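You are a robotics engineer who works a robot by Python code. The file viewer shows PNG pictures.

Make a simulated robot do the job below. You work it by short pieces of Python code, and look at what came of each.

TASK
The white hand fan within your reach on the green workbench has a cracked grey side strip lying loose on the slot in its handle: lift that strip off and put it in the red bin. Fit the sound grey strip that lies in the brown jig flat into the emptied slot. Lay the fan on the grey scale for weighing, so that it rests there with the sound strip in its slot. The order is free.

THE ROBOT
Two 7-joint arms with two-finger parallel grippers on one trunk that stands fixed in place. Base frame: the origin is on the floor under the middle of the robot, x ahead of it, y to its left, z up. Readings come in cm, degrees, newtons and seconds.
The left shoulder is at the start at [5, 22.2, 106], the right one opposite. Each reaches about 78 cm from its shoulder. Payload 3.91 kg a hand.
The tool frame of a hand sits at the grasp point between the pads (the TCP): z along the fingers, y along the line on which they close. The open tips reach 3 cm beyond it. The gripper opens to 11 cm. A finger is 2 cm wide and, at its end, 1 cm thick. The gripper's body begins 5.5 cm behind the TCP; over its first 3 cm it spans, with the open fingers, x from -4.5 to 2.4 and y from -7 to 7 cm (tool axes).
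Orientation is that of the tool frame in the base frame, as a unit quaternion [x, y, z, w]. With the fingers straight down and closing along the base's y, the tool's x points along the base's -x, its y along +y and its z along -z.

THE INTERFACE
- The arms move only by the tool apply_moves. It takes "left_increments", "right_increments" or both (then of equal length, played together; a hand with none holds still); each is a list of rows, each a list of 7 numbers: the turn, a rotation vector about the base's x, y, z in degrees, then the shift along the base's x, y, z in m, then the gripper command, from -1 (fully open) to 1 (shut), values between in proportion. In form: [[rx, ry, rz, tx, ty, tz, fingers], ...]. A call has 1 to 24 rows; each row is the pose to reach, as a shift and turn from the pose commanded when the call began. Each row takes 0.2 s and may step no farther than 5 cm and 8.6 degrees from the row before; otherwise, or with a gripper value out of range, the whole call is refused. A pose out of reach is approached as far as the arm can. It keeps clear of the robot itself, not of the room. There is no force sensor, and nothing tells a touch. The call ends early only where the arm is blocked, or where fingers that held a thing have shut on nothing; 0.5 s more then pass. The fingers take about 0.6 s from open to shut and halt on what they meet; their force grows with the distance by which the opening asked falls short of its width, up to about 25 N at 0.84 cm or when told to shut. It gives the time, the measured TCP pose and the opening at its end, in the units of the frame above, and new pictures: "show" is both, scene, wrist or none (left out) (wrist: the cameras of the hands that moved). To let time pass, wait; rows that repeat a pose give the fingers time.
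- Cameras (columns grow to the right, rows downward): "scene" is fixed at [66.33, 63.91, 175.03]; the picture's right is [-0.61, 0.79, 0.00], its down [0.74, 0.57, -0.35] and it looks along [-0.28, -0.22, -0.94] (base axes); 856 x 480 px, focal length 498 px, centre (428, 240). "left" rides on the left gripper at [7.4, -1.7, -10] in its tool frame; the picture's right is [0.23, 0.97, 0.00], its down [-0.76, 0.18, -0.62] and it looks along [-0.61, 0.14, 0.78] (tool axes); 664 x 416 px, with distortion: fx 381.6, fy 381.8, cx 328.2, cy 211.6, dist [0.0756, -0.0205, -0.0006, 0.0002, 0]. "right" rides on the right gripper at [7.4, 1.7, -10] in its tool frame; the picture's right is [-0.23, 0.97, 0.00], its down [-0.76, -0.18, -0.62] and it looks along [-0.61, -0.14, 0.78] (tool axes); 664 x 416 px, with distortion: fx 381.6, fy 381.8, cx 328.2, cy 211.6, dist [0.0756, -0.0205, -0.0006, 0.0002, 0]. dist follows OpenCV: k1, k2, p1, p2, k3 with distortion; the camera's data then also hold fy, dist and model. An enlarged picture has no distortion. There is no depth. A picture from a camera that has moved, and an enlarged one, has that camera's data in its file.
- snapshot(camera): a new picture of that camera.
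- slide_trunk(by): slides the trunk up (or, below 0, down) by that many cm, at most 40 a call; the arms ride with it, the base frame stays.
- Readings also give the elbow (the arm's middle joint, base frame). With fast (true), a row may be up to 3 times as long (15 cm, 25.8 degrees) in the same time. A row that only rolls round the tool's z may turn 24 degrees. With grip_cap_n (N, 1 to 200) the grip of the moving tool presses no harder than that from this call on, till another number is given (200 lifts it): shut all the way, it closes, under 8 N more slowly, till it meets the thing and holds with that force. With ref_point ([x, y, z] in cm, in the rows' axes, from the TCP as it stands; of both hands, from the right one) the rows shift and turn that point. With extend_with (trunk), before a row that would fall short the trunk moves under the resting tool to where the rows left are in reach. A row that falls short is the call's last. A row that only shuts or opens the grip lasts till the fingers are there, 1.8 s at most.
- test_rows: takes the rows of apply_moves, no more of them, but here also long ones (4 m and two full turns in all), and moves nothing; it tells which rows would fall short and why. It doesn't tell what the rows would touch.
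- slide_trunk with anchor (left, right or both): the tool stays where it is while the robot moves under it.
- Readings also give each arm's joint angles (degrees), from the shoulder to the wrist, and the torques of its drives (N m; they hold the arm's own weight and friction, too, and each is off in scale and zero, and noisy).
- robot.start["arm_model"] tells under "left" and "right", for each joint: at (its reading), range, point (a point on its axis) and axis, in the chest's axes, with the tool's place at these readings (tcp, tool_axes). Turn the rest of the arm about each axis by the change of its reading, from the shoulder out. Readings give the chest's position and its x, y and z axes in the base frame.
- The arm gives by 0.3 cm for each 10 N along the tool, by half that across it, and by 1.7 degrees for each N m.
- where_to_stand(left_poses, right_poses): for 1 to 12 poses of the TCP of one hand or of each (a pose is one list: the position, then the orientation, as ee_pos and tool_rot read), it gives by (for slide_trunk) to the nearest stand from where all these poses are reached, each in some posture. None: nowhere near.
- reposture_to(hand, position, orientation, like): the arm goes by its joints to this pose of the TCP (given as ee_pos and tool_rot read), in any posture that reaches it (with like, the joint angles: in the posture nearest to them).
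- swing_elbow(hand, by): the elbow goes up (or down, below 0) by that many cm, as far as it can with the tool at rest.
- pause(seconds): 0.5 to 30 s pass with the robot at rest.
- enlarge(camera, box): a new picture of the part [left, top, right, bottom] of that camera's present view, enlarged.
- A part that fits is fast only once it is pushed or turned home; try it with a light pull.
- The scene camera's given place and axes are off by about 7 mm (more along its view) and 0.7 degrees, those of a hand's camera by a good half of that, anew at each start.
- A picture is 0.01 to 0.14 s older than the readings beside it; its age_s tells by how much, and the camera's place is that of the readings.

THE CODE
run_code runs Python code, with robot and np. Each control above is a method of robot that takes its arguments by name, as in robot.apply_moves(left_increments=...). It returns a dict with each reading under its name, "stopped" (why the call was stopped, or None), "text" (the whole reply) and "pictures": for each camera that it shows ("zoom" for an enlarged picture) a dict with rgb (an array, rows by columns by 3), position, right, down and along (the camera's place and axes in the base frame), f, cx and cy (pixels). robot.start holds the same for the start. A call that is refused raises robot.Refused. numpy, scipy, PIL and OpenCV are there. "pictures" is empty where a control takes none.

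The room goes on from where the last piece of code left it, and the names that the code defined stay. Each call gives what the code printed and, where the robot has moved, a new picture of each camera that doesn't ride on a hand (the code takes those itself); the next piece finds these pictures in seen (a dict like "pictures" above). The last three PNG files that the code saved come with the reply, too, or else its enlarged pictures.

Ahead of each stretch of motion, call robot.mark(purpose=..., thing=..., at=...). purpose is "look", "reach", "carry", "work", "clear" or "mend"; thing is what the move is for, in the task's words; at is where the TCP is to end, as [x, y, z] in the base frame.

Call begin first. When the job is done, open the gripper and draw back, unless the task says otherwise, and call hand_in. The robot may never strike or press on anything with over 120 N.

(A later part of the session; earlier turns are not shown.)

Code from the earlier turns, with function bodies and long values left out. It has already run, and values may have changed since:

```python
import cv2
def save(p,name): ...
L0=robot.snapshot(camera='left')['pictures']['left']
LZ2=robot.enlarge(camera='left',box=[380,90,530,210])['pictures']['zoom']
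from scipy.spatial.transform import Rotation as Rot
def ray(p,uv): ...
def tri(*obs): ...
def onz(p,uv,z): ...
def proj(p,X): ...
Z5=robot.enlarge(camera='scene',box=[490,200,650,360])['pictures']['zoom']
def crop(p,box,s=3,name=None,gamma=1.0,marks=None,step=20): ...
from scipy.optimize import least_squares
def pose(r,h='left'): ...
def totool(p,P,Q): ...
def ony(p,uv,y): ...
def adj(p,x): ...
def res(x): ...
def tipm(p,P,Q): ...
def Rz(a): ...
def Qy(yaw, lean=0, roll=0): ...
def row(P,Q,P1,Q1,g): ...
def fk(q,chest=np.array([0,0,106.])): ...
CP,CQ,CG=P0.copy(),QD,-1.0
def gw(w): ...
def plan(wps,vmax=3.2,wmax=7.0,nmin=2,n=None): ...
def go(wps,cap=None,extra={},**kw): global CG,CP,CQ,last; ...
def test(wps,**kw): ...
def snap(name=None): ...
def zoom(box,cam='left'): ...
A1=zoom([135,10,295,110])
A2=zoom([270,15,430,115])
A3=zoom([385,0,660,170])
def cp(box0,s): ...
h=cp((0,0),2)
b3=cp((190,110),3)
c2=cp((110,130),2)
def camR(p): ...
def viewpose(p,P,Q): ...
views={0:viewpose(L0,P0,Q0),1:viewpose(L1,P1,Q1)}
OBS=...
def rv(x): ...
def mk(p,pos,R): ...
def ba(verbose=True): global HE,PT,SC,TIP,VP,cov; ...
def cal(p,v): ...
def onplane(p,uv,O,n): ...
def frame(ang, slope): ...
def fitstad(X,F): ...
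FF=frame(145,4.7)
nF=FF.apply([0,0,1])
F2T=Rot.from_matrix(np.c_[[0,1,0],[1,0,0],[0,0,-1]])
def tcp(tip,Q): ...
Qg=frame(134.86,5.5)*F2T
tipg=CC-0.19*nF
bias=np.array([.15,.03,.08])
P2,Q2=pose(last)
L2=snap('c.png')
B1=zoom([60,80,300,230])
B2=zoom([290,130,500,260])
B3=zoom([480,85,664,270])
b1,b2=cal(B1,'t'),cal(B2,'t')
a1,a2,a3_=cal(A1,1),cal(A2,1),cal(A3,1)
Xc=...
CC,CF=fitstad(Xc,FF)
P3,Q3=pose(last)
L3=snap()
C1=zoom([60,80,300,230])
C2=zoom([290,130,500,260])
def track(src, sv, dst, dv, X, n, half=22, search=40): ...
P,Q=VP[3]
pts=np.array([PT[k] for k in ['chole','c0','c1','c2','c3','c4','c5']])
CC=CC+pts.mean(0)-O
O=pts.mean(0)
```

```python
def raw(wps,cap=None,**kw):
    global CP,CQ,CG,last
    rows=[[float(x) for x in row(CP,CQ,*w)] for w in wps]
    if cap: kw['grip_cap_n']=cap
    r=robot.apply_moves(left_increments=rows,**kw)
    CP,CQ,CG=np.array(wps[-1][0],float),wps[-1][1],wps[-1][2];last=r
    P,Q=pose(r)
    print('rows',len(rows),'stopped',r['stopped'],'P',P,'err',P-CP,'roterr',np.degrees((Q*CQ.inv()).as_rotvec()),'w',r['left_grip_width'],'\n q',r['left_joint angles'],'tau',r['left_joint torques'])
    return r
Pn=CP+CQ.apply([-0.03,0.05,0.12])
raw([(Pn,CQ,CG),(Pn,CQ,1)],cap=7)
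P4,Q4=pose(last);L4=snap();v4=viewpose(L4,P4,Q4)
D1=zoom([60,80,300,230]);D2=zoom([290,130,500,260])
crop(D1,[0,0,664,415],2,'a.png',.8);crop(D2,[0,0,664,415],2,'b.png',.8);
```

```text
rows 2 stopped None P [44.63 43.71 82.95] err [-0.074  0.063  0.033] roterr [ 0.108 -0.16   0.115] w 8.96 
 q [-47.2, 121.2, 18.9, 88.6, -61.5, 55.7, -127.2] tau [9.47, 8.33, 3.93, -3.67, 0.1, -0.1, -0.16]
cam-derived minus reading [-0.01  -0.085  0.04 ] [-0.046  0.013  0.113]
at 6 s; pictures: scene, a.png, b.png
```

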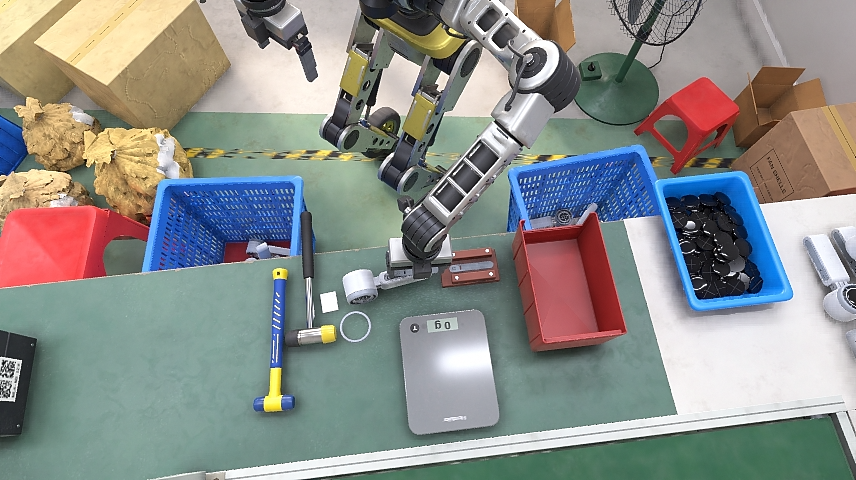

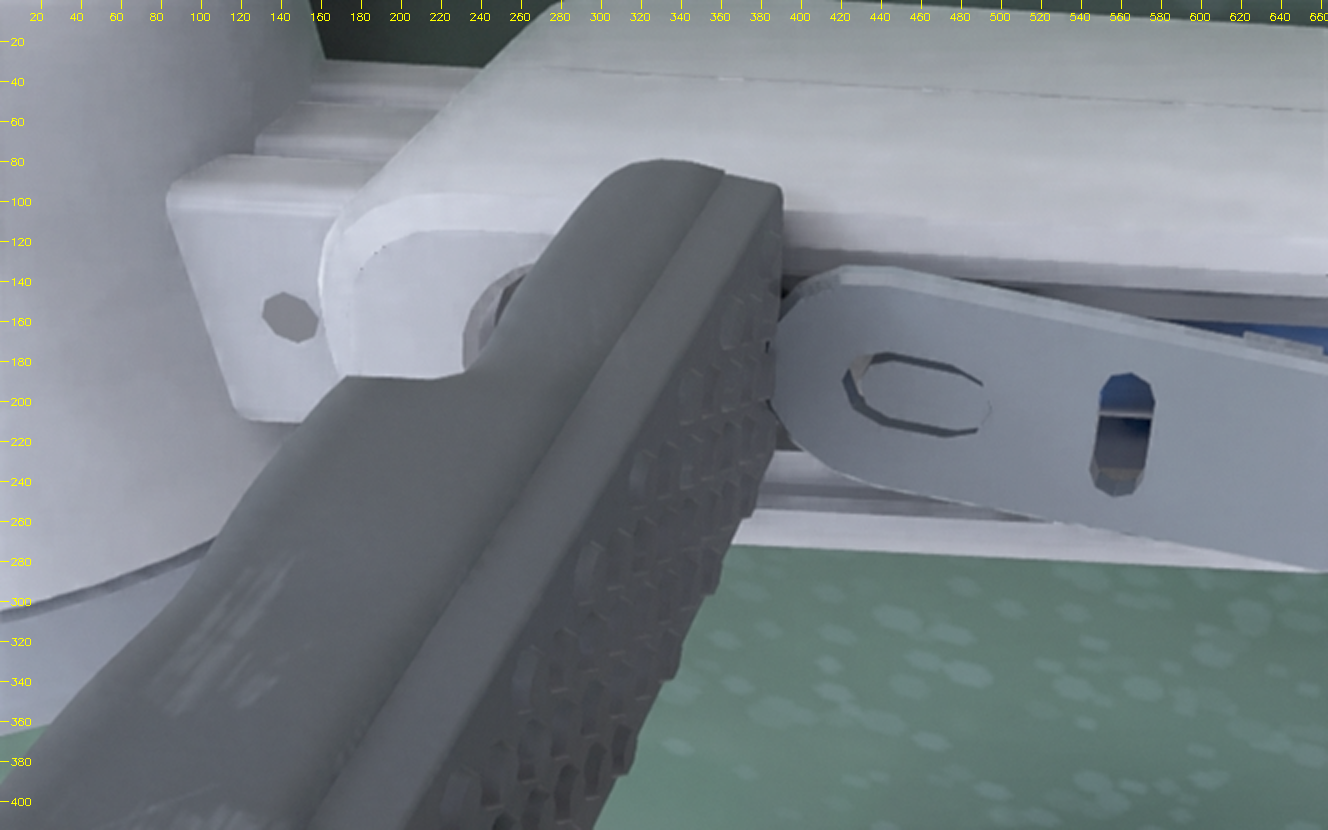

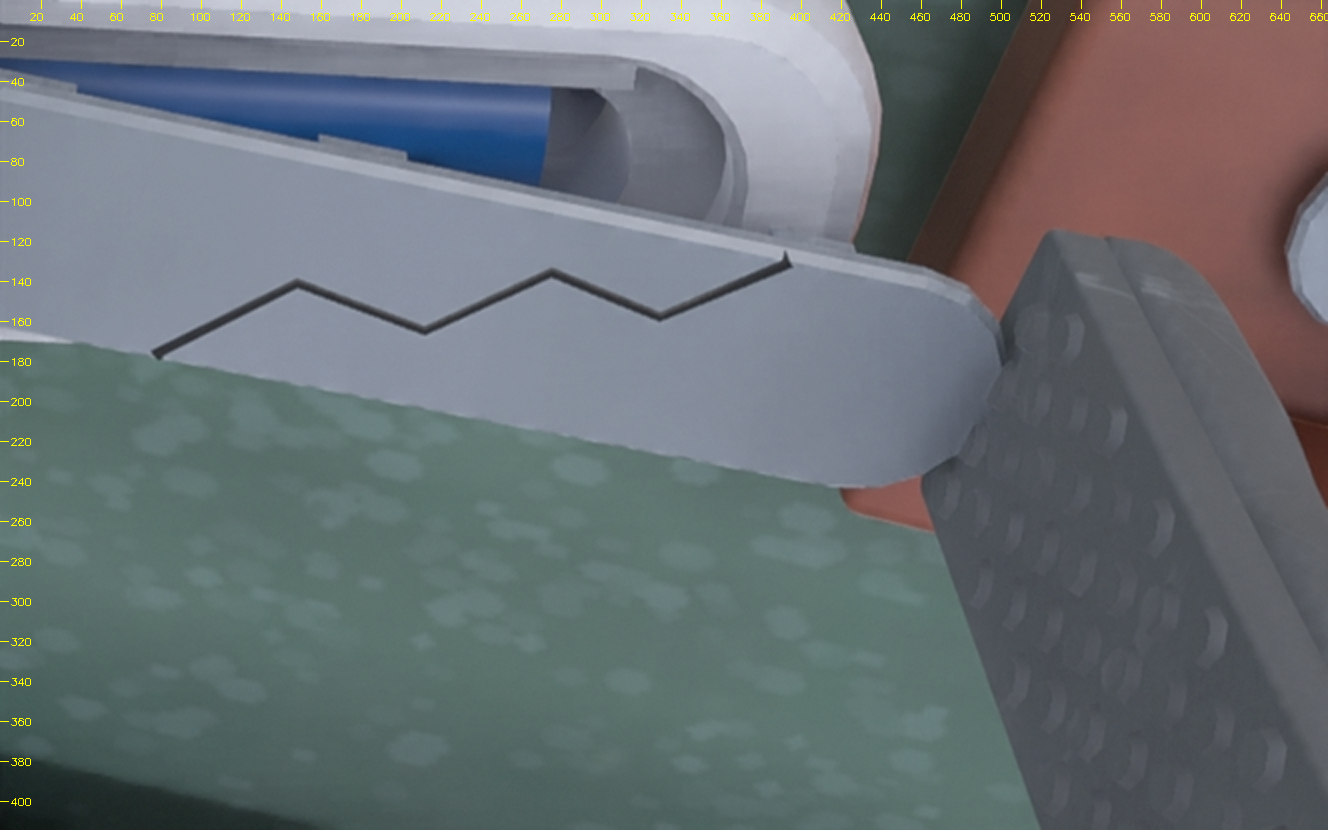

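```python
z5=cal(Z5,'s')
rim,_=tri((z5,(282,61)),(cal(L0,0),(610,125)));print('rim',rim,_)
rimc=np.array([onz(z5,uv,rim[2]) for uv in [(282,61),(505,38),(598,400),(348,430)]]);print(rimc,rimc.mean(0))
BIN=rimc.mean(0)
robot.mark(purpose='carry',thing='cracked grey side strip to the red bin',at=[float(BIN[0]),float(BIN[1]),82.3])
go([(CP+[0,0,1.5],CQ,1),([44.0,43.4,91.5],Qy(48),1)],vmax=2.5)
P5,Q5=pose(last);L5=snap('c.png');views[5]=viewpose(L5,P5,Q5)
```

```text
rim [26.628 54.572 88.581] [0.04, 0.04]
[[26.588 54.597 88.581]
 [16.41  64.828 88.581]
 [32.845 81.245 88.581]
 [43.36  70.799 88.581]] [29.801 67.867 88.581]
rows 6 stopped None P [43.87 43.4  91.67] err [-0.13  0.    0.17] roterr [-0.058 -0.151 -0.098] w 8.95 
 q [-34.6, 124.9, 17.0, 89.2, -59.7, 70.1, -122.5] tau [8.94, 10.03, 4.0, -4.46, 0.11, -0.06, -0.13] chest [0.02, 0.1, 106.01]
cam-derived minus reading [-0.014 -0.031 -0.108] [0.045 0.099 0.095]
at 8 s; pictures: scene, c.png
```

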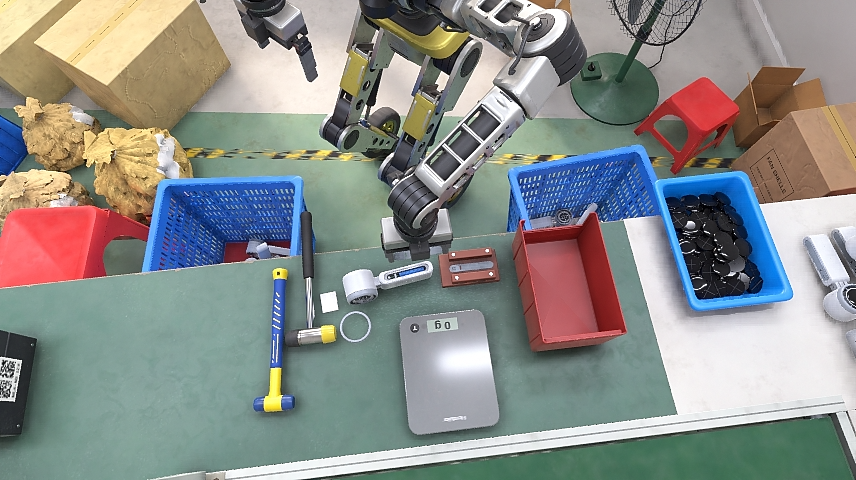

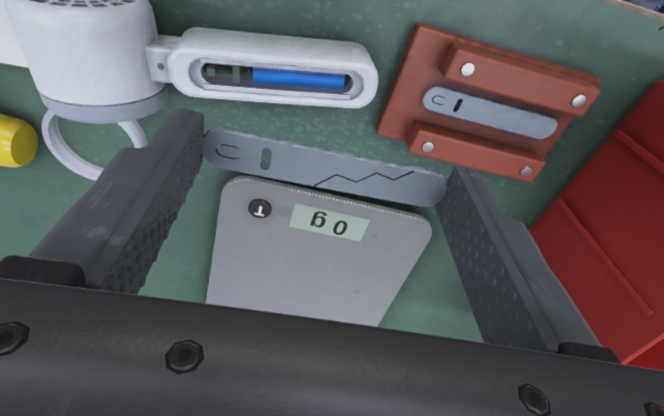

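```python
E1=zoom([135,15,285,115]);E2=zoom([245,25,395,120]);E3=zoom([370,15,610,185]);E4=zoom([190,150,450,335]);E5=zoom([0,0,260,170])
Z7=zoom([370,245,450,300],'scene')
crop(E1,[0,0,664,415],2,'a.png');crop(E2,[0,0,664,415],2,'b.png');crop(Z7,[110,130,700,400],2,'c.png');
BP=np.array([30.0,67.0,82.3])
w=[([40.5,48.5,95],Qy(68),1),([32,63.5,94.5],Qy(118),1),([30,67,90.5],Qy(128),1),(BP,Qy(128),1)]
test(w)
for r_ in plan(w): 
    Pp=CP+np.array(r_[3:6])*100;print(Pp,round(48+r_[2]),'u rel bin',round((Pp-BIN)@[-.707,.707,0],1))
```

```text
17 every row is in reach
[43.576 43.985 92.064] 50 u rel bin -26.6
[42.625 45.322 93.346] 56 u rel bin -25.0
[41.468 47.013 94.591] 62 u rel bin -23.0
[40.321 48.783 95.   ] 69 u rel bin -20.9
[39.18  50.654 94.992] 76 u rel bin -18.8
[38.04  52.609 94.971] 82 u rel bin -16.6
[36.905 54.622 94.933] 89 u rel bin -14.4
[35.776 56.666 94.876] 95 u rel bin -12.1
[34.655 58.714 94.797] 102 u rel bin -9.9
[33.544 60.74  94.693] 109 u rel bin -7.7
[32.444 62.716 94.562] 115 u rel bin -5.5
[31.227 64.855 93.83 ] 121 u rel bin -3.1
[30.085 66.851 91.254] 126 u rel bin -0.9
[30.   67.   88.63] 128 u rel bin -0.8
[30.   67.   85.66] 128 u rel bin -0.8
[30.    67.    83.319] 128 u rel bin -0.8
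[30.  67.  82.3] 128 u rel bin -0.8
at 8 s; pictures: scene, a.png, b.png, c.png
```

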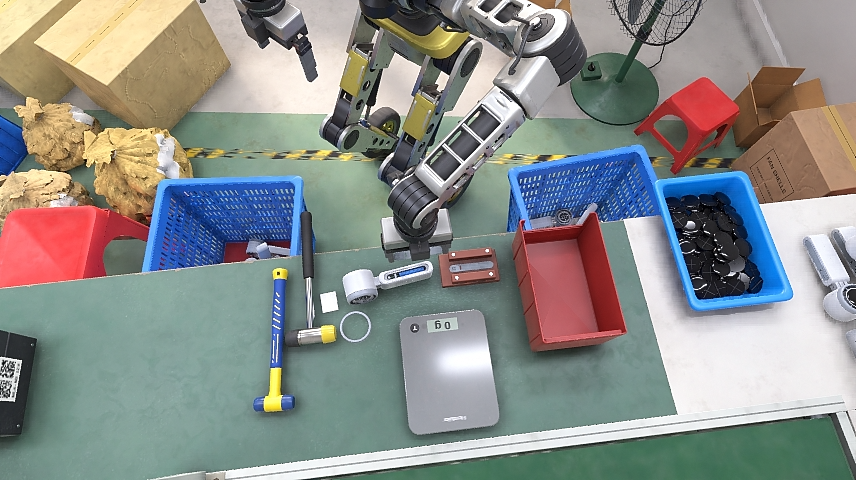

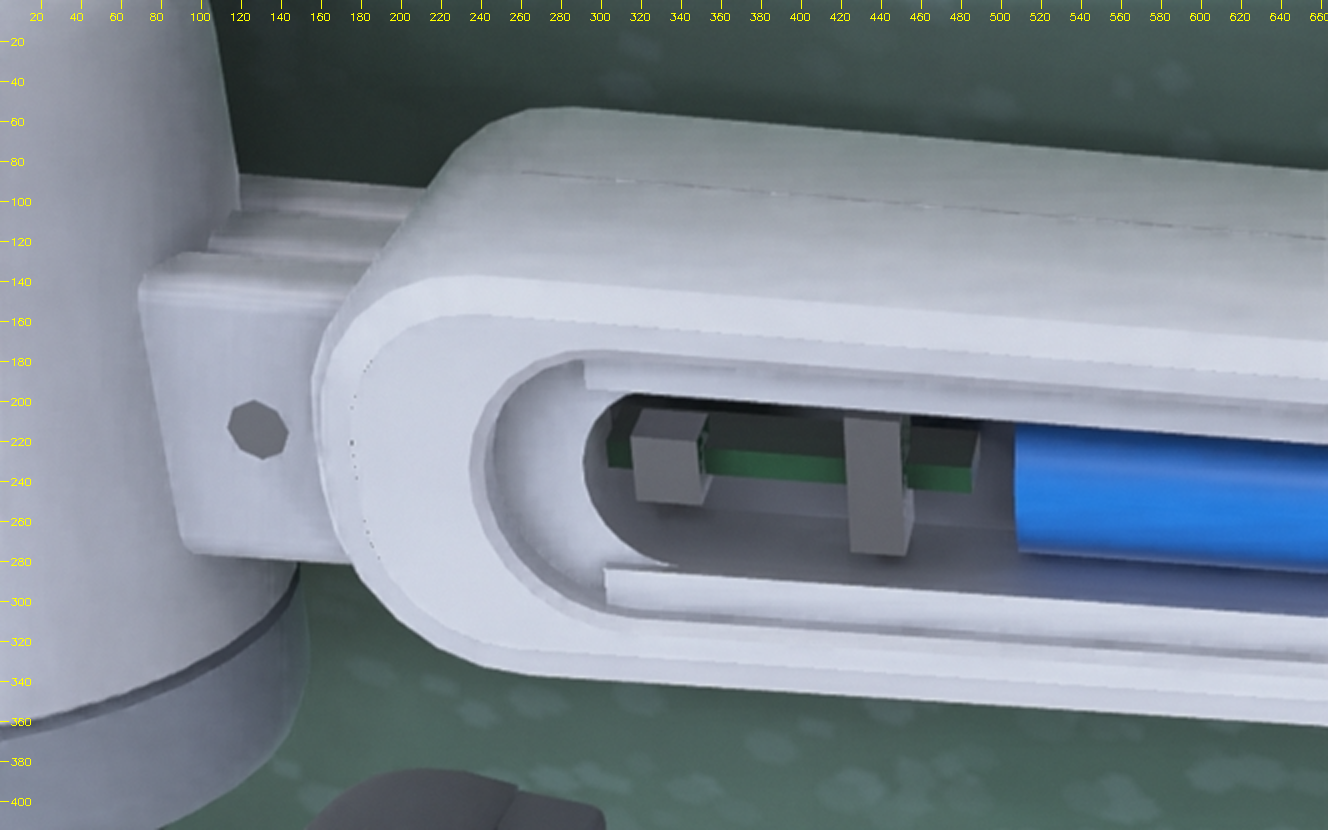

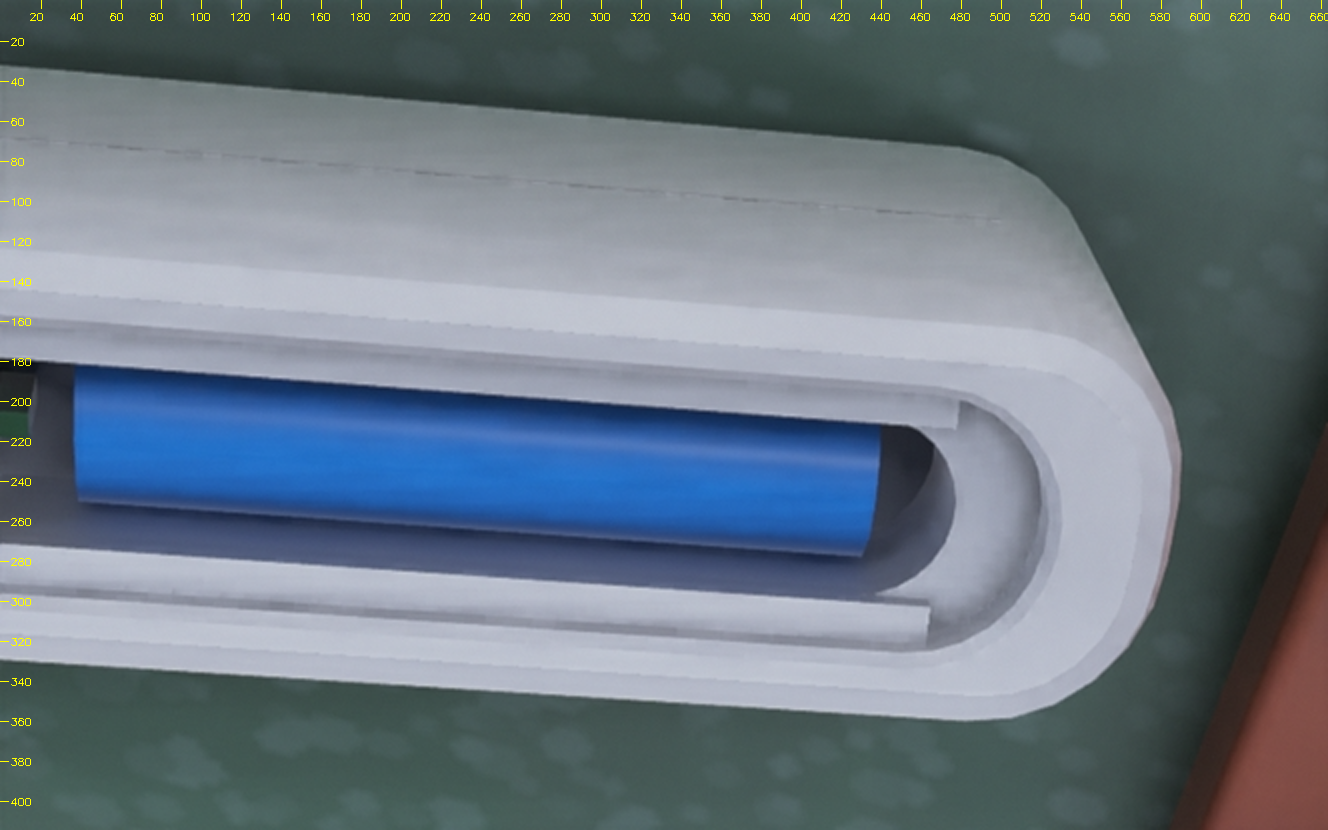

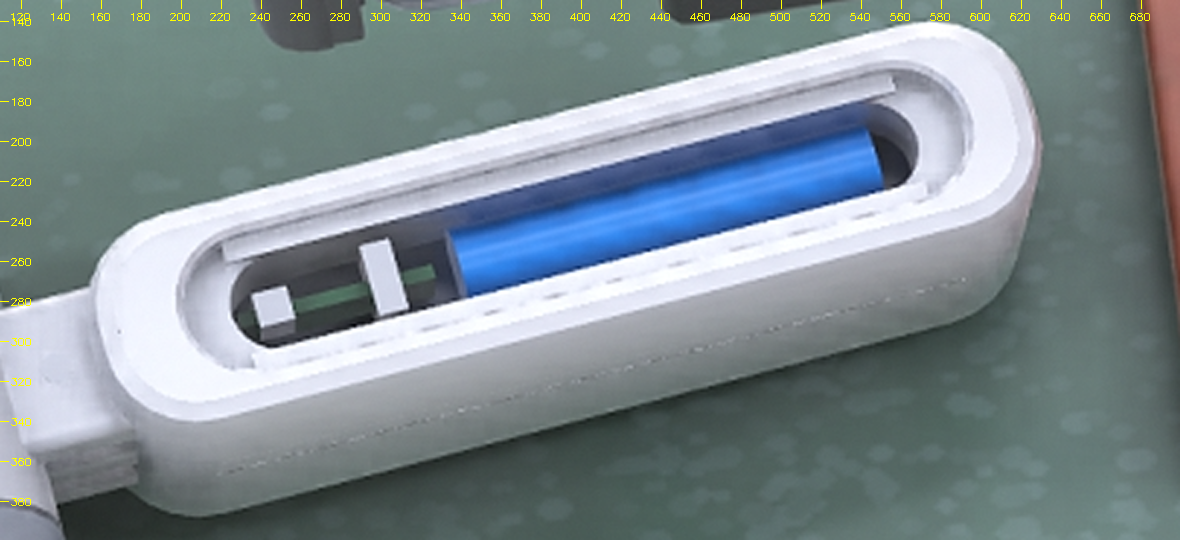

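```python
w[-1]=([30,67,82.5],Qy(128),1)
go(w)
L6=snap('a.png')
```

```text
rows 17 stopped None P [29.98 67.24 82.42] err [-0.02  0.24 -0.08] roterr [-0.053  0.153 -0.311] w 8.95 
 q [-5.1, 99.4, -20.8, 64.3, -69.4, 71.6, -82.7] tau [4.53, 18.55, 3.63, -3.26, -0.01, 0.02, -0.09] chest [0.02, 0.08, 106.02]
at 12 s; pictures: scene, a.png
```

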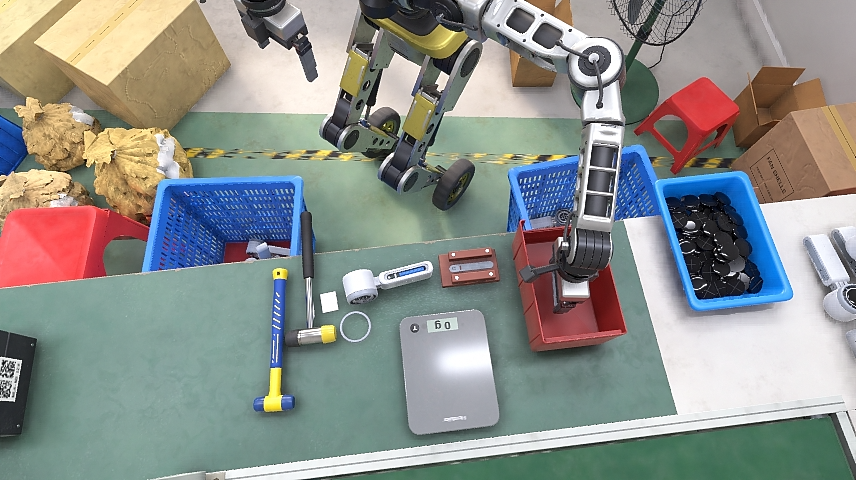

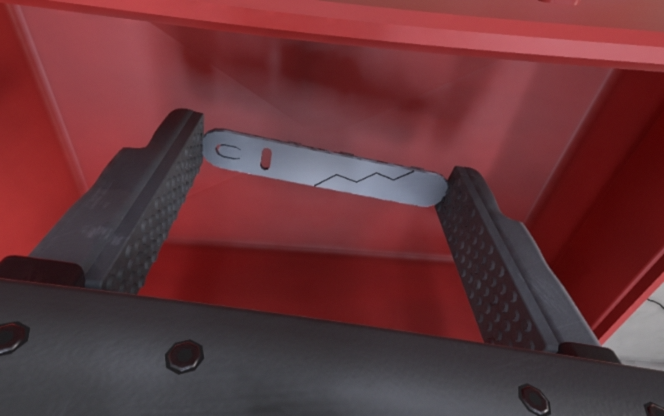

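```python
robot.mark(purpose='clear',thing='cracked grey side strip in the red bin',at=[30,67,82.5])
raw([(CP,CQ,gw(10.3))])
L7=snap('a.png')
for k in ['screwA','screwB','screwC','screwD','shole']:
    v,p,uv=OBS[k][2]
    u2,sc=track((p,uv),1,E3,views[5],PT[k],np.array([0,0,1.]),half=26);print(k,u2,sc)
    if sc>.8: OBS[k].append((5,E3,tuple(u2)))
for k in ['screwA','shole']:
    v,p,uv=OBS[k][2]
    u2,sc=track((p,uv),1,B3,2,PT[k],np.array([0,0,1.]),half=30);print(k,u2,sc)
    if sc>.8: OBS[k].append((2,B3,tuple(u2)))
OBS['hinge'].append((5,E1,h(258,430)));OBS['switch'].append((5,E1,h(667,470)));OBS['ledge1'].append((5,E1,h(605,568)))
OBS['ledge2']=[('s',Z7,c2(228,262)),(1,A1,h(503,378)),(5,E1,h(586,389))]
OBS['ledge3']=[('s',Z7,c2(895,90)),(1,A2,h(771,338)),(5,E2,h(957,429))]
OBS['usb']=[('s',Z7,c2(386,277)),(5,E1,h(876,486))]
ba()
a3_=cal(A3,1)
X=np.array([onz(a3_,h(*uv),PT['shole'][2]-.07) for uv in [(292,383),(301,351),(325,322),(360,306),(400,307),(600,348),(800,389),(985,428),(1015,444),(1027,472),(1020,502),(998,532),(968,550),(930,554),(700,508),(500,468),(345,436),(305,415)]])
SCn,SF=fitstad(X,frame(135,0))
```

```text
rows 1 stopped None P [29.97 67.24 82.4 ] err [-0.03  0.24 -0.1 ] roterr [-0.156  0.203  0.305] w 10.33 
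 q [-5.2, 99.4, -20.8, 64.3, -69.3, 71.6, -82.2] tau [4.62, 19.59, 3.81, -2.96, 0.05, -0.06, -0.14]
screwA [282.648 131.451] 0.9841314
screwB [545.496 212.241] 0.98098445
screwC [188.272 318.719] 0.98809266
screwD [424.323 380.822] 0.98293525
shole [259.874 217.777] 0.9936099
screwA [421.641  66.584] 0.96981096
shole [374.843 164.506] 0.9880498
cost 16.074800055616855 n 115 max 1.760391519236677
HE [-0.185 -0.02   0.604 -0.149 -0.147  0.059] [0.032 0.036 0.188 0.12  0.117 0.11 ]
SC [ 0.636  0.043  0.633 -0.222  0.341  0.716]
TIP [2.63  0.961] [0.188 0.013]
[[-0.001  0.025 -0.013  0.032  0.029  0.025]
 [-0.042  0.038  0.016  0.012  0.009  0.001]
 [ 0.003 -0.038 -0.003 -0.03  -0.023  0.006]
 [-0.034 -0.038 -0.006 -0.009  0.     0.011]
 [ 0.071  0.013  0.004  0.029 -0.03  -0.031]]
screwA [37.197 47.05  79.344] TCP z for tip there 81.97 +- 0.063
screwB [32.252 51.985 79.346] TCP z for tip there 81.98 +- 0.065
screwC [40.719 50.586 79.345] TCP z for tip there 81.98 +- 0.064
screwD [35.775 55.517 79.344] TCP z for tip there 81.97 +- 0.065
shole [38.117 49.672 77.781] TCP z for tip there 80.41 +- 0.068
chole [46.547 41.977 80.845] TCP z for tip there 83.48 +- 0.065
c0 [45.705 43.833 80.729] TCP z for tip there 83.36 +- 0.063
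c1 [44.754 43.844 80.651] TCP z for tip there 83.28 +- 0.063
c2 [44.299 44.516 80.586] TCP z for tip there 83.22 +- 0.062
c3 [43.491 44.549 80.538] TCP z for tip there 83.17 +- 0.062
c4 [43.1   45.145 80.48 ] TCP z for tip there 83.11 +- 0.062
c5 [42.329 45.196 80.434] TCP z for tip there 83.06 +- 0.061
hinge [51.404 38.653 80.297] TCP z for tip there 82.93 +- 0.072
switch [49.305 40.114 80.307] TCP z for tip there 82.94 +- 0.069
ledge1 [49.924 40.357 80.607] TCP z for tip there 83.24 +- 0.07
ledge2 [49.286 39.428 80.593] TCP z for tip there 83.22 +- 0.072
ledge3 [42.762 43.983 79.942] TCP z for tip there 82.57 +- 0.068
usb [48.227 40.864 80.206] TCP z for tip there 82.84 +- 0.072
centre [36.468 51.31  77.711] ang 134.97 slope -0.0 L,W [9.248 1.547] rms 0.019
at 13 s; pictures: scene, a.png
```

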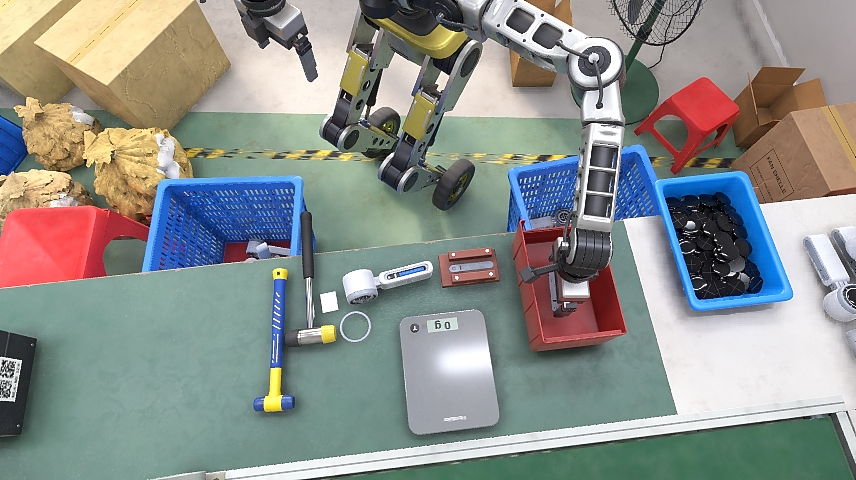

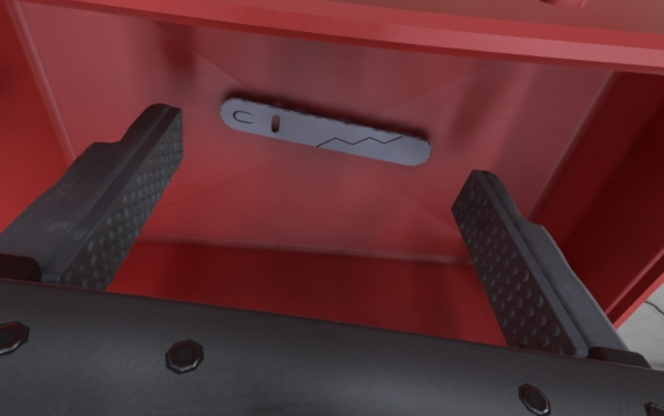

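```python
Qs=Qy(44.97);g=gw(10.3)
bias=np.array([.05,.06,0.])
Ph=np.array([36.47,51.31,81.2])-bias
w=[([30,67,90],Qy(126),g),([32,63.5,94],Qy(105),g),([36.3,52.5,93.5],Qy(57),g),([36.5,51.2,89],Qy(46),g),(Ph,Qs,g)]
test(w,wmax=7.6)
for r_ in plan(w,wmax=7.6): 
    Pp=CP+np.array(r_[3:6])*100;print(Pp,round(128+r_[2]),'u rel bin',round((Pp-BIN)@[-.707,.707,0],1))
robot.mark(purpose='reach',thing='sound grey strip in the brown jig',at=[36.47,51.31,80.2])
go(w,wmax=7.6)
P8,Q8=pose(last);L8=snap('c.png');views[8]=viewpose(L8,P8,Q8)
J1=zoom([60,80,300,230]);J2=zoom([290,130,500,260]);J3=zoom([150,30,510,260])
crop(J1,[0,0,664,415],2,'a.png',.8);crop(J2,[0,0,664,415],2,'b.png',.8);
up=np.array([0,0,1.])
for k in ['screwA','screwB','screwC','screwD','shole']:
    v,p,uv=OBS[k][1]
    u2,sc=track((p,uv),0,J3,views[8],PT[k],up,half=24);print(k,u2,sc)
    if sc>.8: OBS[k].append((8,J3,tuple(u2)))
old=PT['shole'].copy();ba(False);SCn=SCn+PT['shole']-old
P,Q=VP[8]
for s_ in (-4.6,4.6): print(Q.inv().apply(SCn+SF.apply([s_,0,0.07])-P)-[0,0,TIP[0]])
print('now',P-CP)
```

```text
18 every row is in reach
[30.    67.    83.855] 128 u rel bin -0.8
[30.    67.    86.659] 127 u rel bin -0.8
[30.    67.    89.391] 126 u rel bin -0.8
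[30.209 66.66  91.365] 121 u rel bin -1.1
[30.976 65.371 93.066] 114 u rel bin -2.6
[31.849 63.799 93.967] 107 u rel bin -4.3
[32.56  62.325 93.996] 99 u rel bin -5.9
[33.335 60.611 93.975] 92 u rel bin -7.6
[34.129 58.759 93.934] 85 u rel bin -9.5
[34.883 56.889 93.868] 78 u rel bin -11.4
[35.538 55.121 93.773] 71 u rel bin -13.1
[36.037 53.577 93.644] 63 u rel bin -14.5
[36.323 52.37  93.429] 56 u rel bin -15.6
[36.479 51.353 90.484] 49 u rel bin -16.4
[36.499 51.201 87.292] 46 u rel bin -16.5
[36.482 51.211 84.275] 45 u rel bin -16.5
[36.444 51.235 82.103] 45 u rel bin -16.5
[36.42 51.25 81.2 ] 45 u rel bin -16.4
rows 18 stopped None P [36.25 51.21 81.55] err [-0.17 -0.04  0.35] roterr [-0.062 -0.15   0.058] w 10.33 
 q [-23.6, 103.8, 0.5, 93.5, -77.6, 66.1, -131.1] tau [7.2, 13.29, 4.06, -2.51, 0.07, 0.02, -0.14] chest [0.03, 0.09, 105.96]
cam-derived minus reading [ 0.189 -0.05  -0.07 ] [-0.161  0.074  0.095]
screwA [157.08   98.512] 0.8206255
screwB [544.647 182.881] 0.7960711
screwC [140.012 324.988] 0.96240216
screwD [451.977 379.545] 0.9215941
shole [220.423 198.081] 0.97784066
cost 16.63081194332824 n 123 max 1.7668746591115791
HE [-0.184 -0.016  0.617 -0.14  -0.153  0.074] [0.031 0.034 0.186 0.108 0.113 0.105]
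SC [ 0.615  0.047  0.589 -0.236  0.33   0.702]
TIP [2.643 0.961] [0.185 0.013]
[[ 0.006  0.029 -0.017  0.038  0.026  0.023]
 [-0.038  0.034  0.018  0.013  0.008 -0.001]
 [ 0.007 -0.04   0.001 -0.032 -0.024  0.007]
 [-0.029 -0.04  -0.002 -0.009 -0.     0.011]
 [ 0.074  0.01   0.006  0.029 -0.032 -0.034]
 [-0.022  0.007 -0.008 -0.003  0.003  0.003]]
[-0.18  -4.616  1.103]
[-0.201  4.584  1.072]
now [-0.098 -0.058  0.307]
at 17 s; pictures: scene, c.png, a.png, b.png
```

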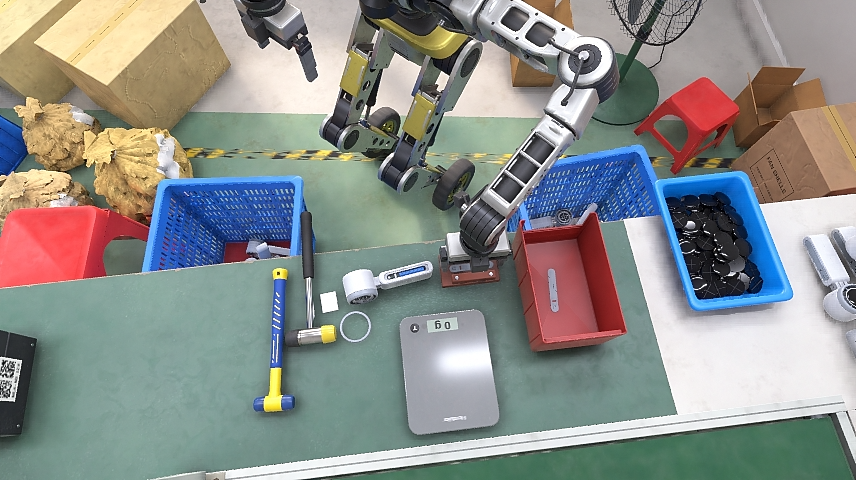

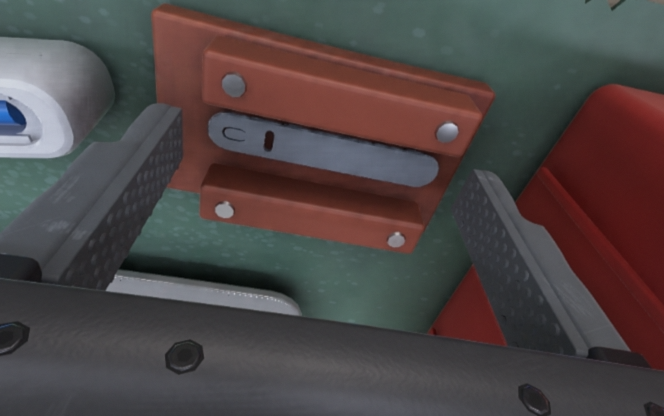

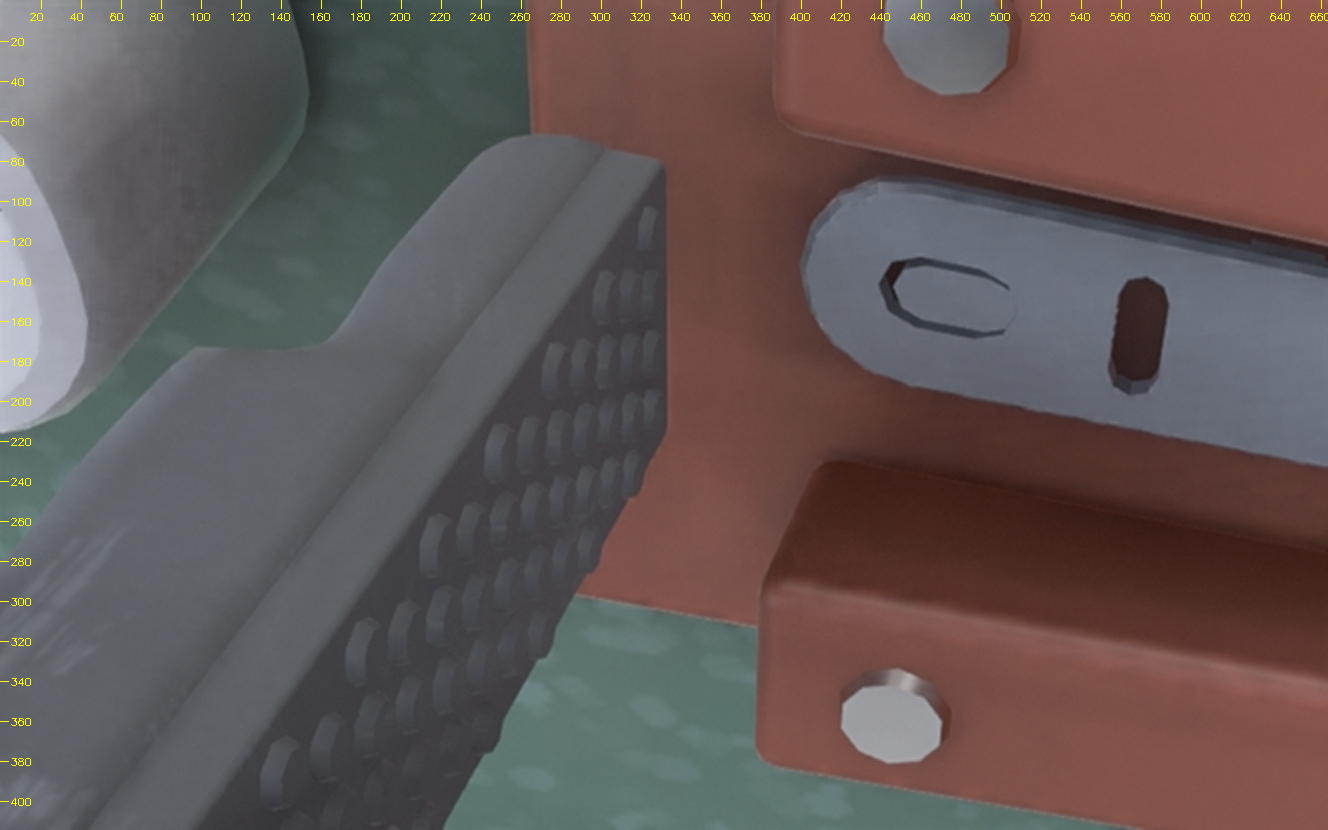

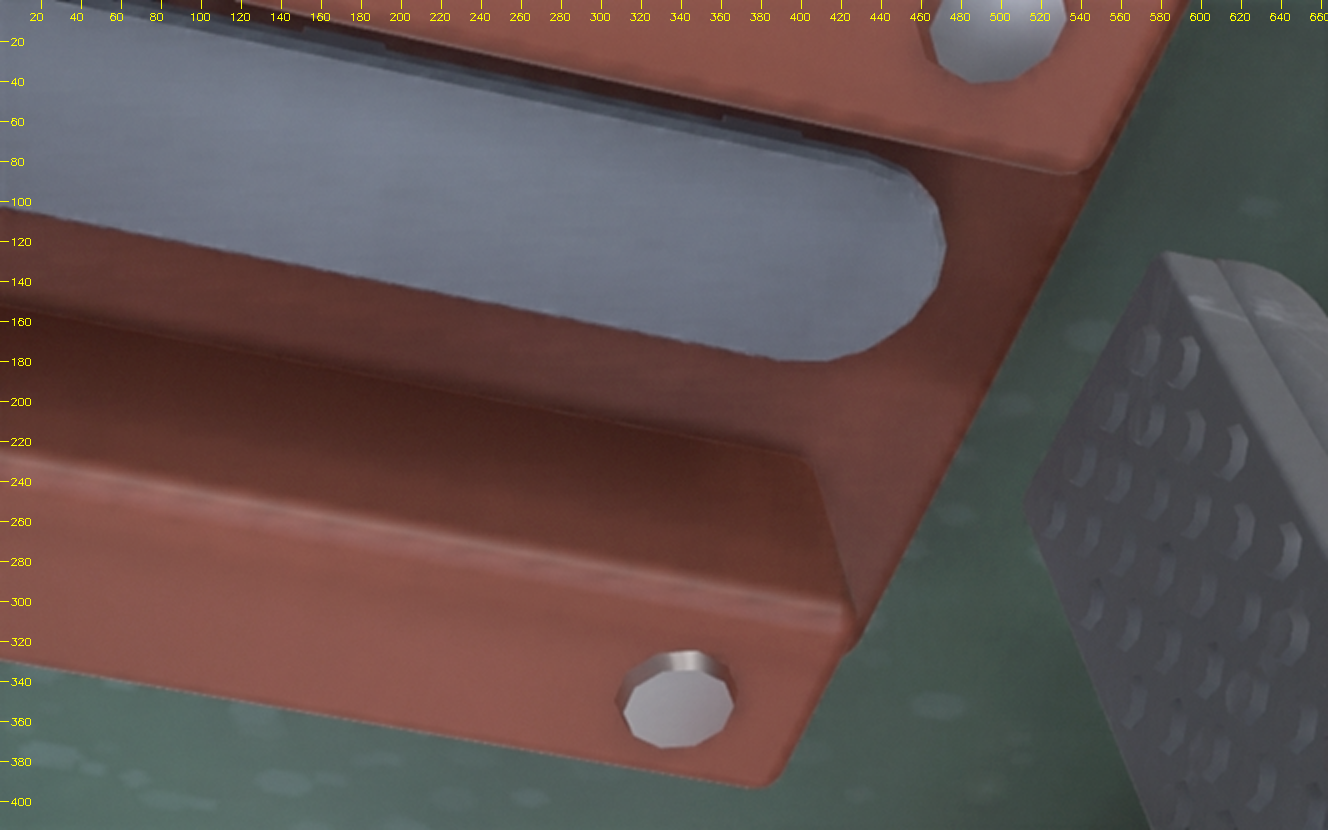

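```python
j1,j2,a3_,lz2=cal(J1,8),cal(J2,8),cal(A3,1),cal(LZ2,0)
T=lambda X:Q.inv().apply(X-P)-[0,0,TIP[0]]
X,e=tri((j1,h(822,459)),(a3_,h(257,492)),(lz2,b3(149,652)));print(X,e,T(X))
X,e=tri((j2,h(810,457)),(a3_,h(910,617)),(lz2,b3(953,277)));print(X,e,T(X))
for uv in [(1100,165),(980,390),(860,625)]: print(T(onz(j2,h(*uv),77.55)))
print(PT['shole'],T(PT['shole']))
```

```text
[40.799 49.348 77.53 ] [0.01, 0.01, 0.01] [-1.859 -4.459  1.348]
[34.553 55.609 77.459] [0.02, 0.03, 0.05] [-1.884  4.385  1.389]
[0.774 5.284 1.297]
[-1.011  5.259  1.296]
[-3.158  5.267  1.294]
[38.124 49.666 77.777] [-0.195 -2.341  1.095]
at 17 s; pictures: none, as the robot has not moved
```

```python
go([(CP+CQ.apply([-0.19,0,1.28]),CQ,gw(9.9))],n=3)
def jigview(i):
    global SCn,P,Q
    Pp,Qq=pose(last);L=snap('c.png');views[i]=viewpose(L,Pp,Qq)
    K=zoom([150,30,510,290])
    for k in ['screwA','screwB','screwC','screwD','shole']:
        uv=proj(cal(J3,8),PT[k])
        u2,sc=track((J3,uv),8,K,views[i],PT[k],up,half=20);print(k,u2,sc)
        if sc>.8: OBS[k].append((i,K,tuple(u2)))
    old=PT['shole'].copy();ba(False);SCn=SCn+PT['shole']-old
    P,Q=VP[i]
    for s_ in (-4.6,4.6): print(Q.inv().apply(SCn+SF.apply([s_,0,0.07])-P)-[0,0,TIP[0]])
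    print('now',P-CP)
jigview(9)
```

```text
rows 3 stopped None P [36.49 51.57 80.19] err [-0.064  0.186  0.27 ] roterr [0.    0.    0.058] w 10.05 
 q [-29.4, 104.5, 3.6, 92.2, -76.9, 63.5, -131.7] tau [6.04, 13.11, 4.06, -2.71, 0.18, -0.28, -0.07] chest [0.01, 0.07, 105.96]
cam-derived minus reading [ 0.096 -0.135  0.036] [-0.052 -0.022  0.032]
screwA [165.739  98.593] 0.92804986
screwB [541.657 180.465] 0.97648084
screwC [151.747 312.584] 0.9820344
screwD [450.012 362.645] 0.969258
shole [228.828 191.228] 0.99188787
cost 19.35822420402298 n 133 max 1.7393039842410347
HE [-0.179 -0.015  0.606 -0.147 -0.168  0.09 ] [0.03  0.032 0.185 0.1   0.111 0.102]
SC [ 0.643  0.043  0.709 -0.212  0.316  0.67 ]
TIP [2.632 0.962] [0.184 0.013]
[[-0.013  0.036 -0.01   0.05   0.043  0.025]
 [-0.033  0.048  0.014  0.016  0.003 -0.011]
 [ 0.013 -0.026 -0.009 -0.03  -0.025  0.002]
 [-0.025 -0.028 -0.01  -0.008 -0.     0.009]
 [ 0.079  0.022  0.003  0.033 -0.036 -0.042]
 [-0.026  0.035 -0.019 -0.001  0.005 -0.001]
 [ 0.003 -0.087  0.028 -0.008 -0.01   0.018]]
[ 0.105 -4.607 -0.146]
[ 0.09   4.593 -0.153]
now [-0.014  0.031  0.315]
at 18 s; pictures: scene, c.png
```

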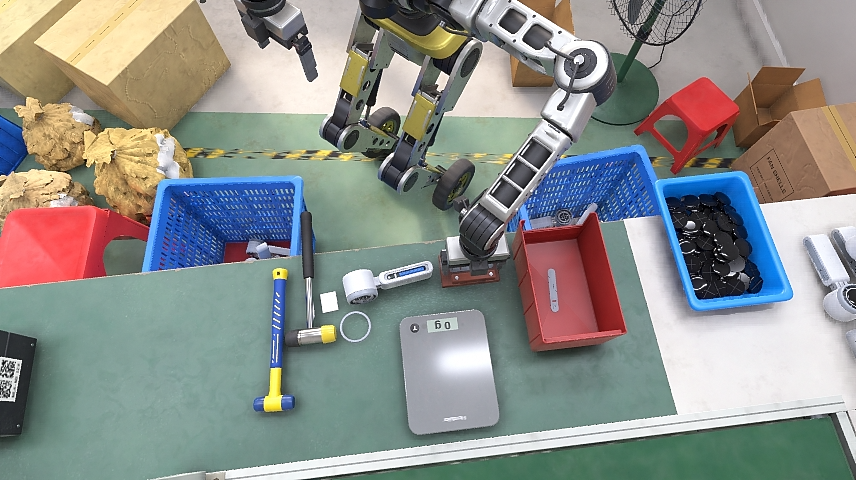

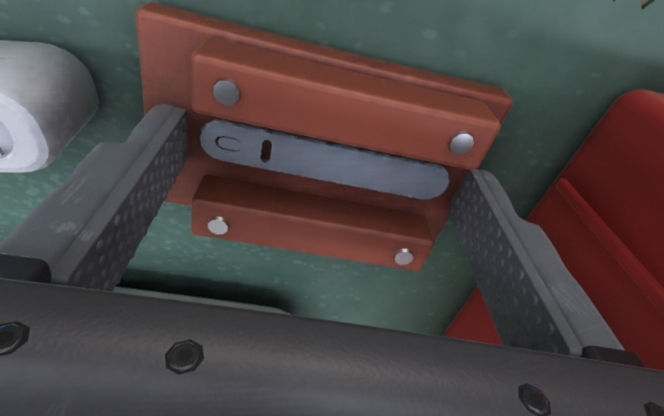

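```python
raw([(CP,CQ,1)],cap=7)
P10,Q10=pose(last)
K1=zoom([60,80,300,230]);K2=zoom([290,130,500,260])
crop(K1,[0,0,664,415],2,'a.png',.8);crop(K2,[0,0,664,415],2,'b.png',.8);
# slot pose from the earlier view
e1,e2=cal(E1,5),cal(E2,5);z7=cal(Z7,'s')
print('ledge slope',np.degrees(np.arcsin((PT['ledge2'][2]-PT['ledge3'][2])/np.linalg.norm(PT['ledge2']-PT['ledge3']))))
pts=np.array([PT[k] for k in ['chole','c0','c1','c2','c3','c4','c5']]);O=pts.mean(0)
print('ledge depth under old strip top',[(O-PT[k])@nF for k in ('ledge1','ledge2','ledge3')])
def fitstad(X,F,quiet=False):
    O=X.mean(0);Y=F.inv().apply(X-O)[:,:2]
    def r(x):
        c,s=np.cos(x[2]),np.sin(x[2]);d=Y-x[:2];u=d@[c,s];v=d@[-s,c]
        return np.hypot(np.maximum(np.abs(u)-(x[3]-x[4])/2,0),v)-x[4]/2
    s=least_squares(r,[*((Y.max(0)+Y.min(0))/2),0.0,9.2,1.6]);C=O+F.apply([*s.x[:2],0]);G=F*Rz(np.degrees(s.x[2]));ax=G.apply([1,0,0])
    if not quiet: print('centre',C,'ang',round(np.degrees(np.arctan2(ax[1],ax[0])),2),'slope',round(np.degrees(np.arcsin(-ax[2])),2),'L,W',s.x[3:],'rms',s.fun.std().round(3))
    return C,G
RE1=[(470,465),(478,417),(503,378),(540,356),(590,349),(900,367),(1300,391),(480,520),(505,565),(548,603),(600,624),(650,630),(1000,649),(1300,667)]
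RE2=[(100,321),(500,352),(930,386),(985,396),(1028,424),(1052,462),(1061,512),(1052,566),(1025,615),(983,650),(930,667),(880,666),(500,646),(100,624)]
RZ7=[(177,300),(181,270),(200,243),(228,227),(330,200),(700,105),(870,62),(905,60),(935,68),(957,86),(968,108),(974,145),(965,176),(945,197),(915,209),(700,263),(186,330),(205,355),(235,369),(270,371),(500,314)]
for d in (.15,.2,.25,.3):
    print(d)
    fitstad(np.array([onplane(e1,h(*uv),O-d*nF,nF) for uv in RE1]+[onplane(e2,h(*uv),O-d*nF,nF) for uv in RE2]),FF)
    fitstad(np.array([onplane(z7,c2(*uv),O-d*nF,nF) for uv in RZ7]),FF)
```

```text
rows 1 stopped None P [36.53 51.55 80.19] err [-0.024  0.166  0.27 ] roterr [0.    0.    0.208] w 8.93 
 q [-29.6, 104.7, 3.7, 92.1, -76.9, 63.4, -131.6] tau [5.54, 13.04, 3.75, -2.31, 0.1, -0.19, -0.13]
ledge slope 4.692434685619322
ledge depth under old strip top [np.float64(0.5555833344039444), np.float64(0.5709515619686412), np.float64(0.5698967032222226)]
0.15
centre [46.285 42.136 80.669] ang 144.92 slope 4.7 L,W [9.337 1.783] rms 0.024
centre [46.379 42.262 80.669] ang 144.79 slope 4.7 L,W [9.4   1.829] rms 0.012
0.2
centre [46.3   42.149 80.619] ang 144.92 slope 4.7 L,W [9.36  1.788] rms 0.024
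centre [46.368 42.251 80.619] ang 144.79 slope 4.7 L,W [9.405 1.83 ] rms 0.012
0.25
centre [46.314 42.162 80.569] ang 144.92 slope 4.7 L,W [9.383 1.792] rms 0.024
centre [46.357 42.239 80.568] ang 144.79 slope 4.7 L,W [9.41  1.831] rms 0.012
0.3
centre [46.329 42.175 80.519] ang 144.92 slope 4.7 L,W [9.406 1.796] rms 0.024
centre [46.346 42.228 80.518] ang 144.79 slope 4.7 L,W [9.415 1.832] rms 0.012
at 19 s; pictures: scene, a.png, b.png
```

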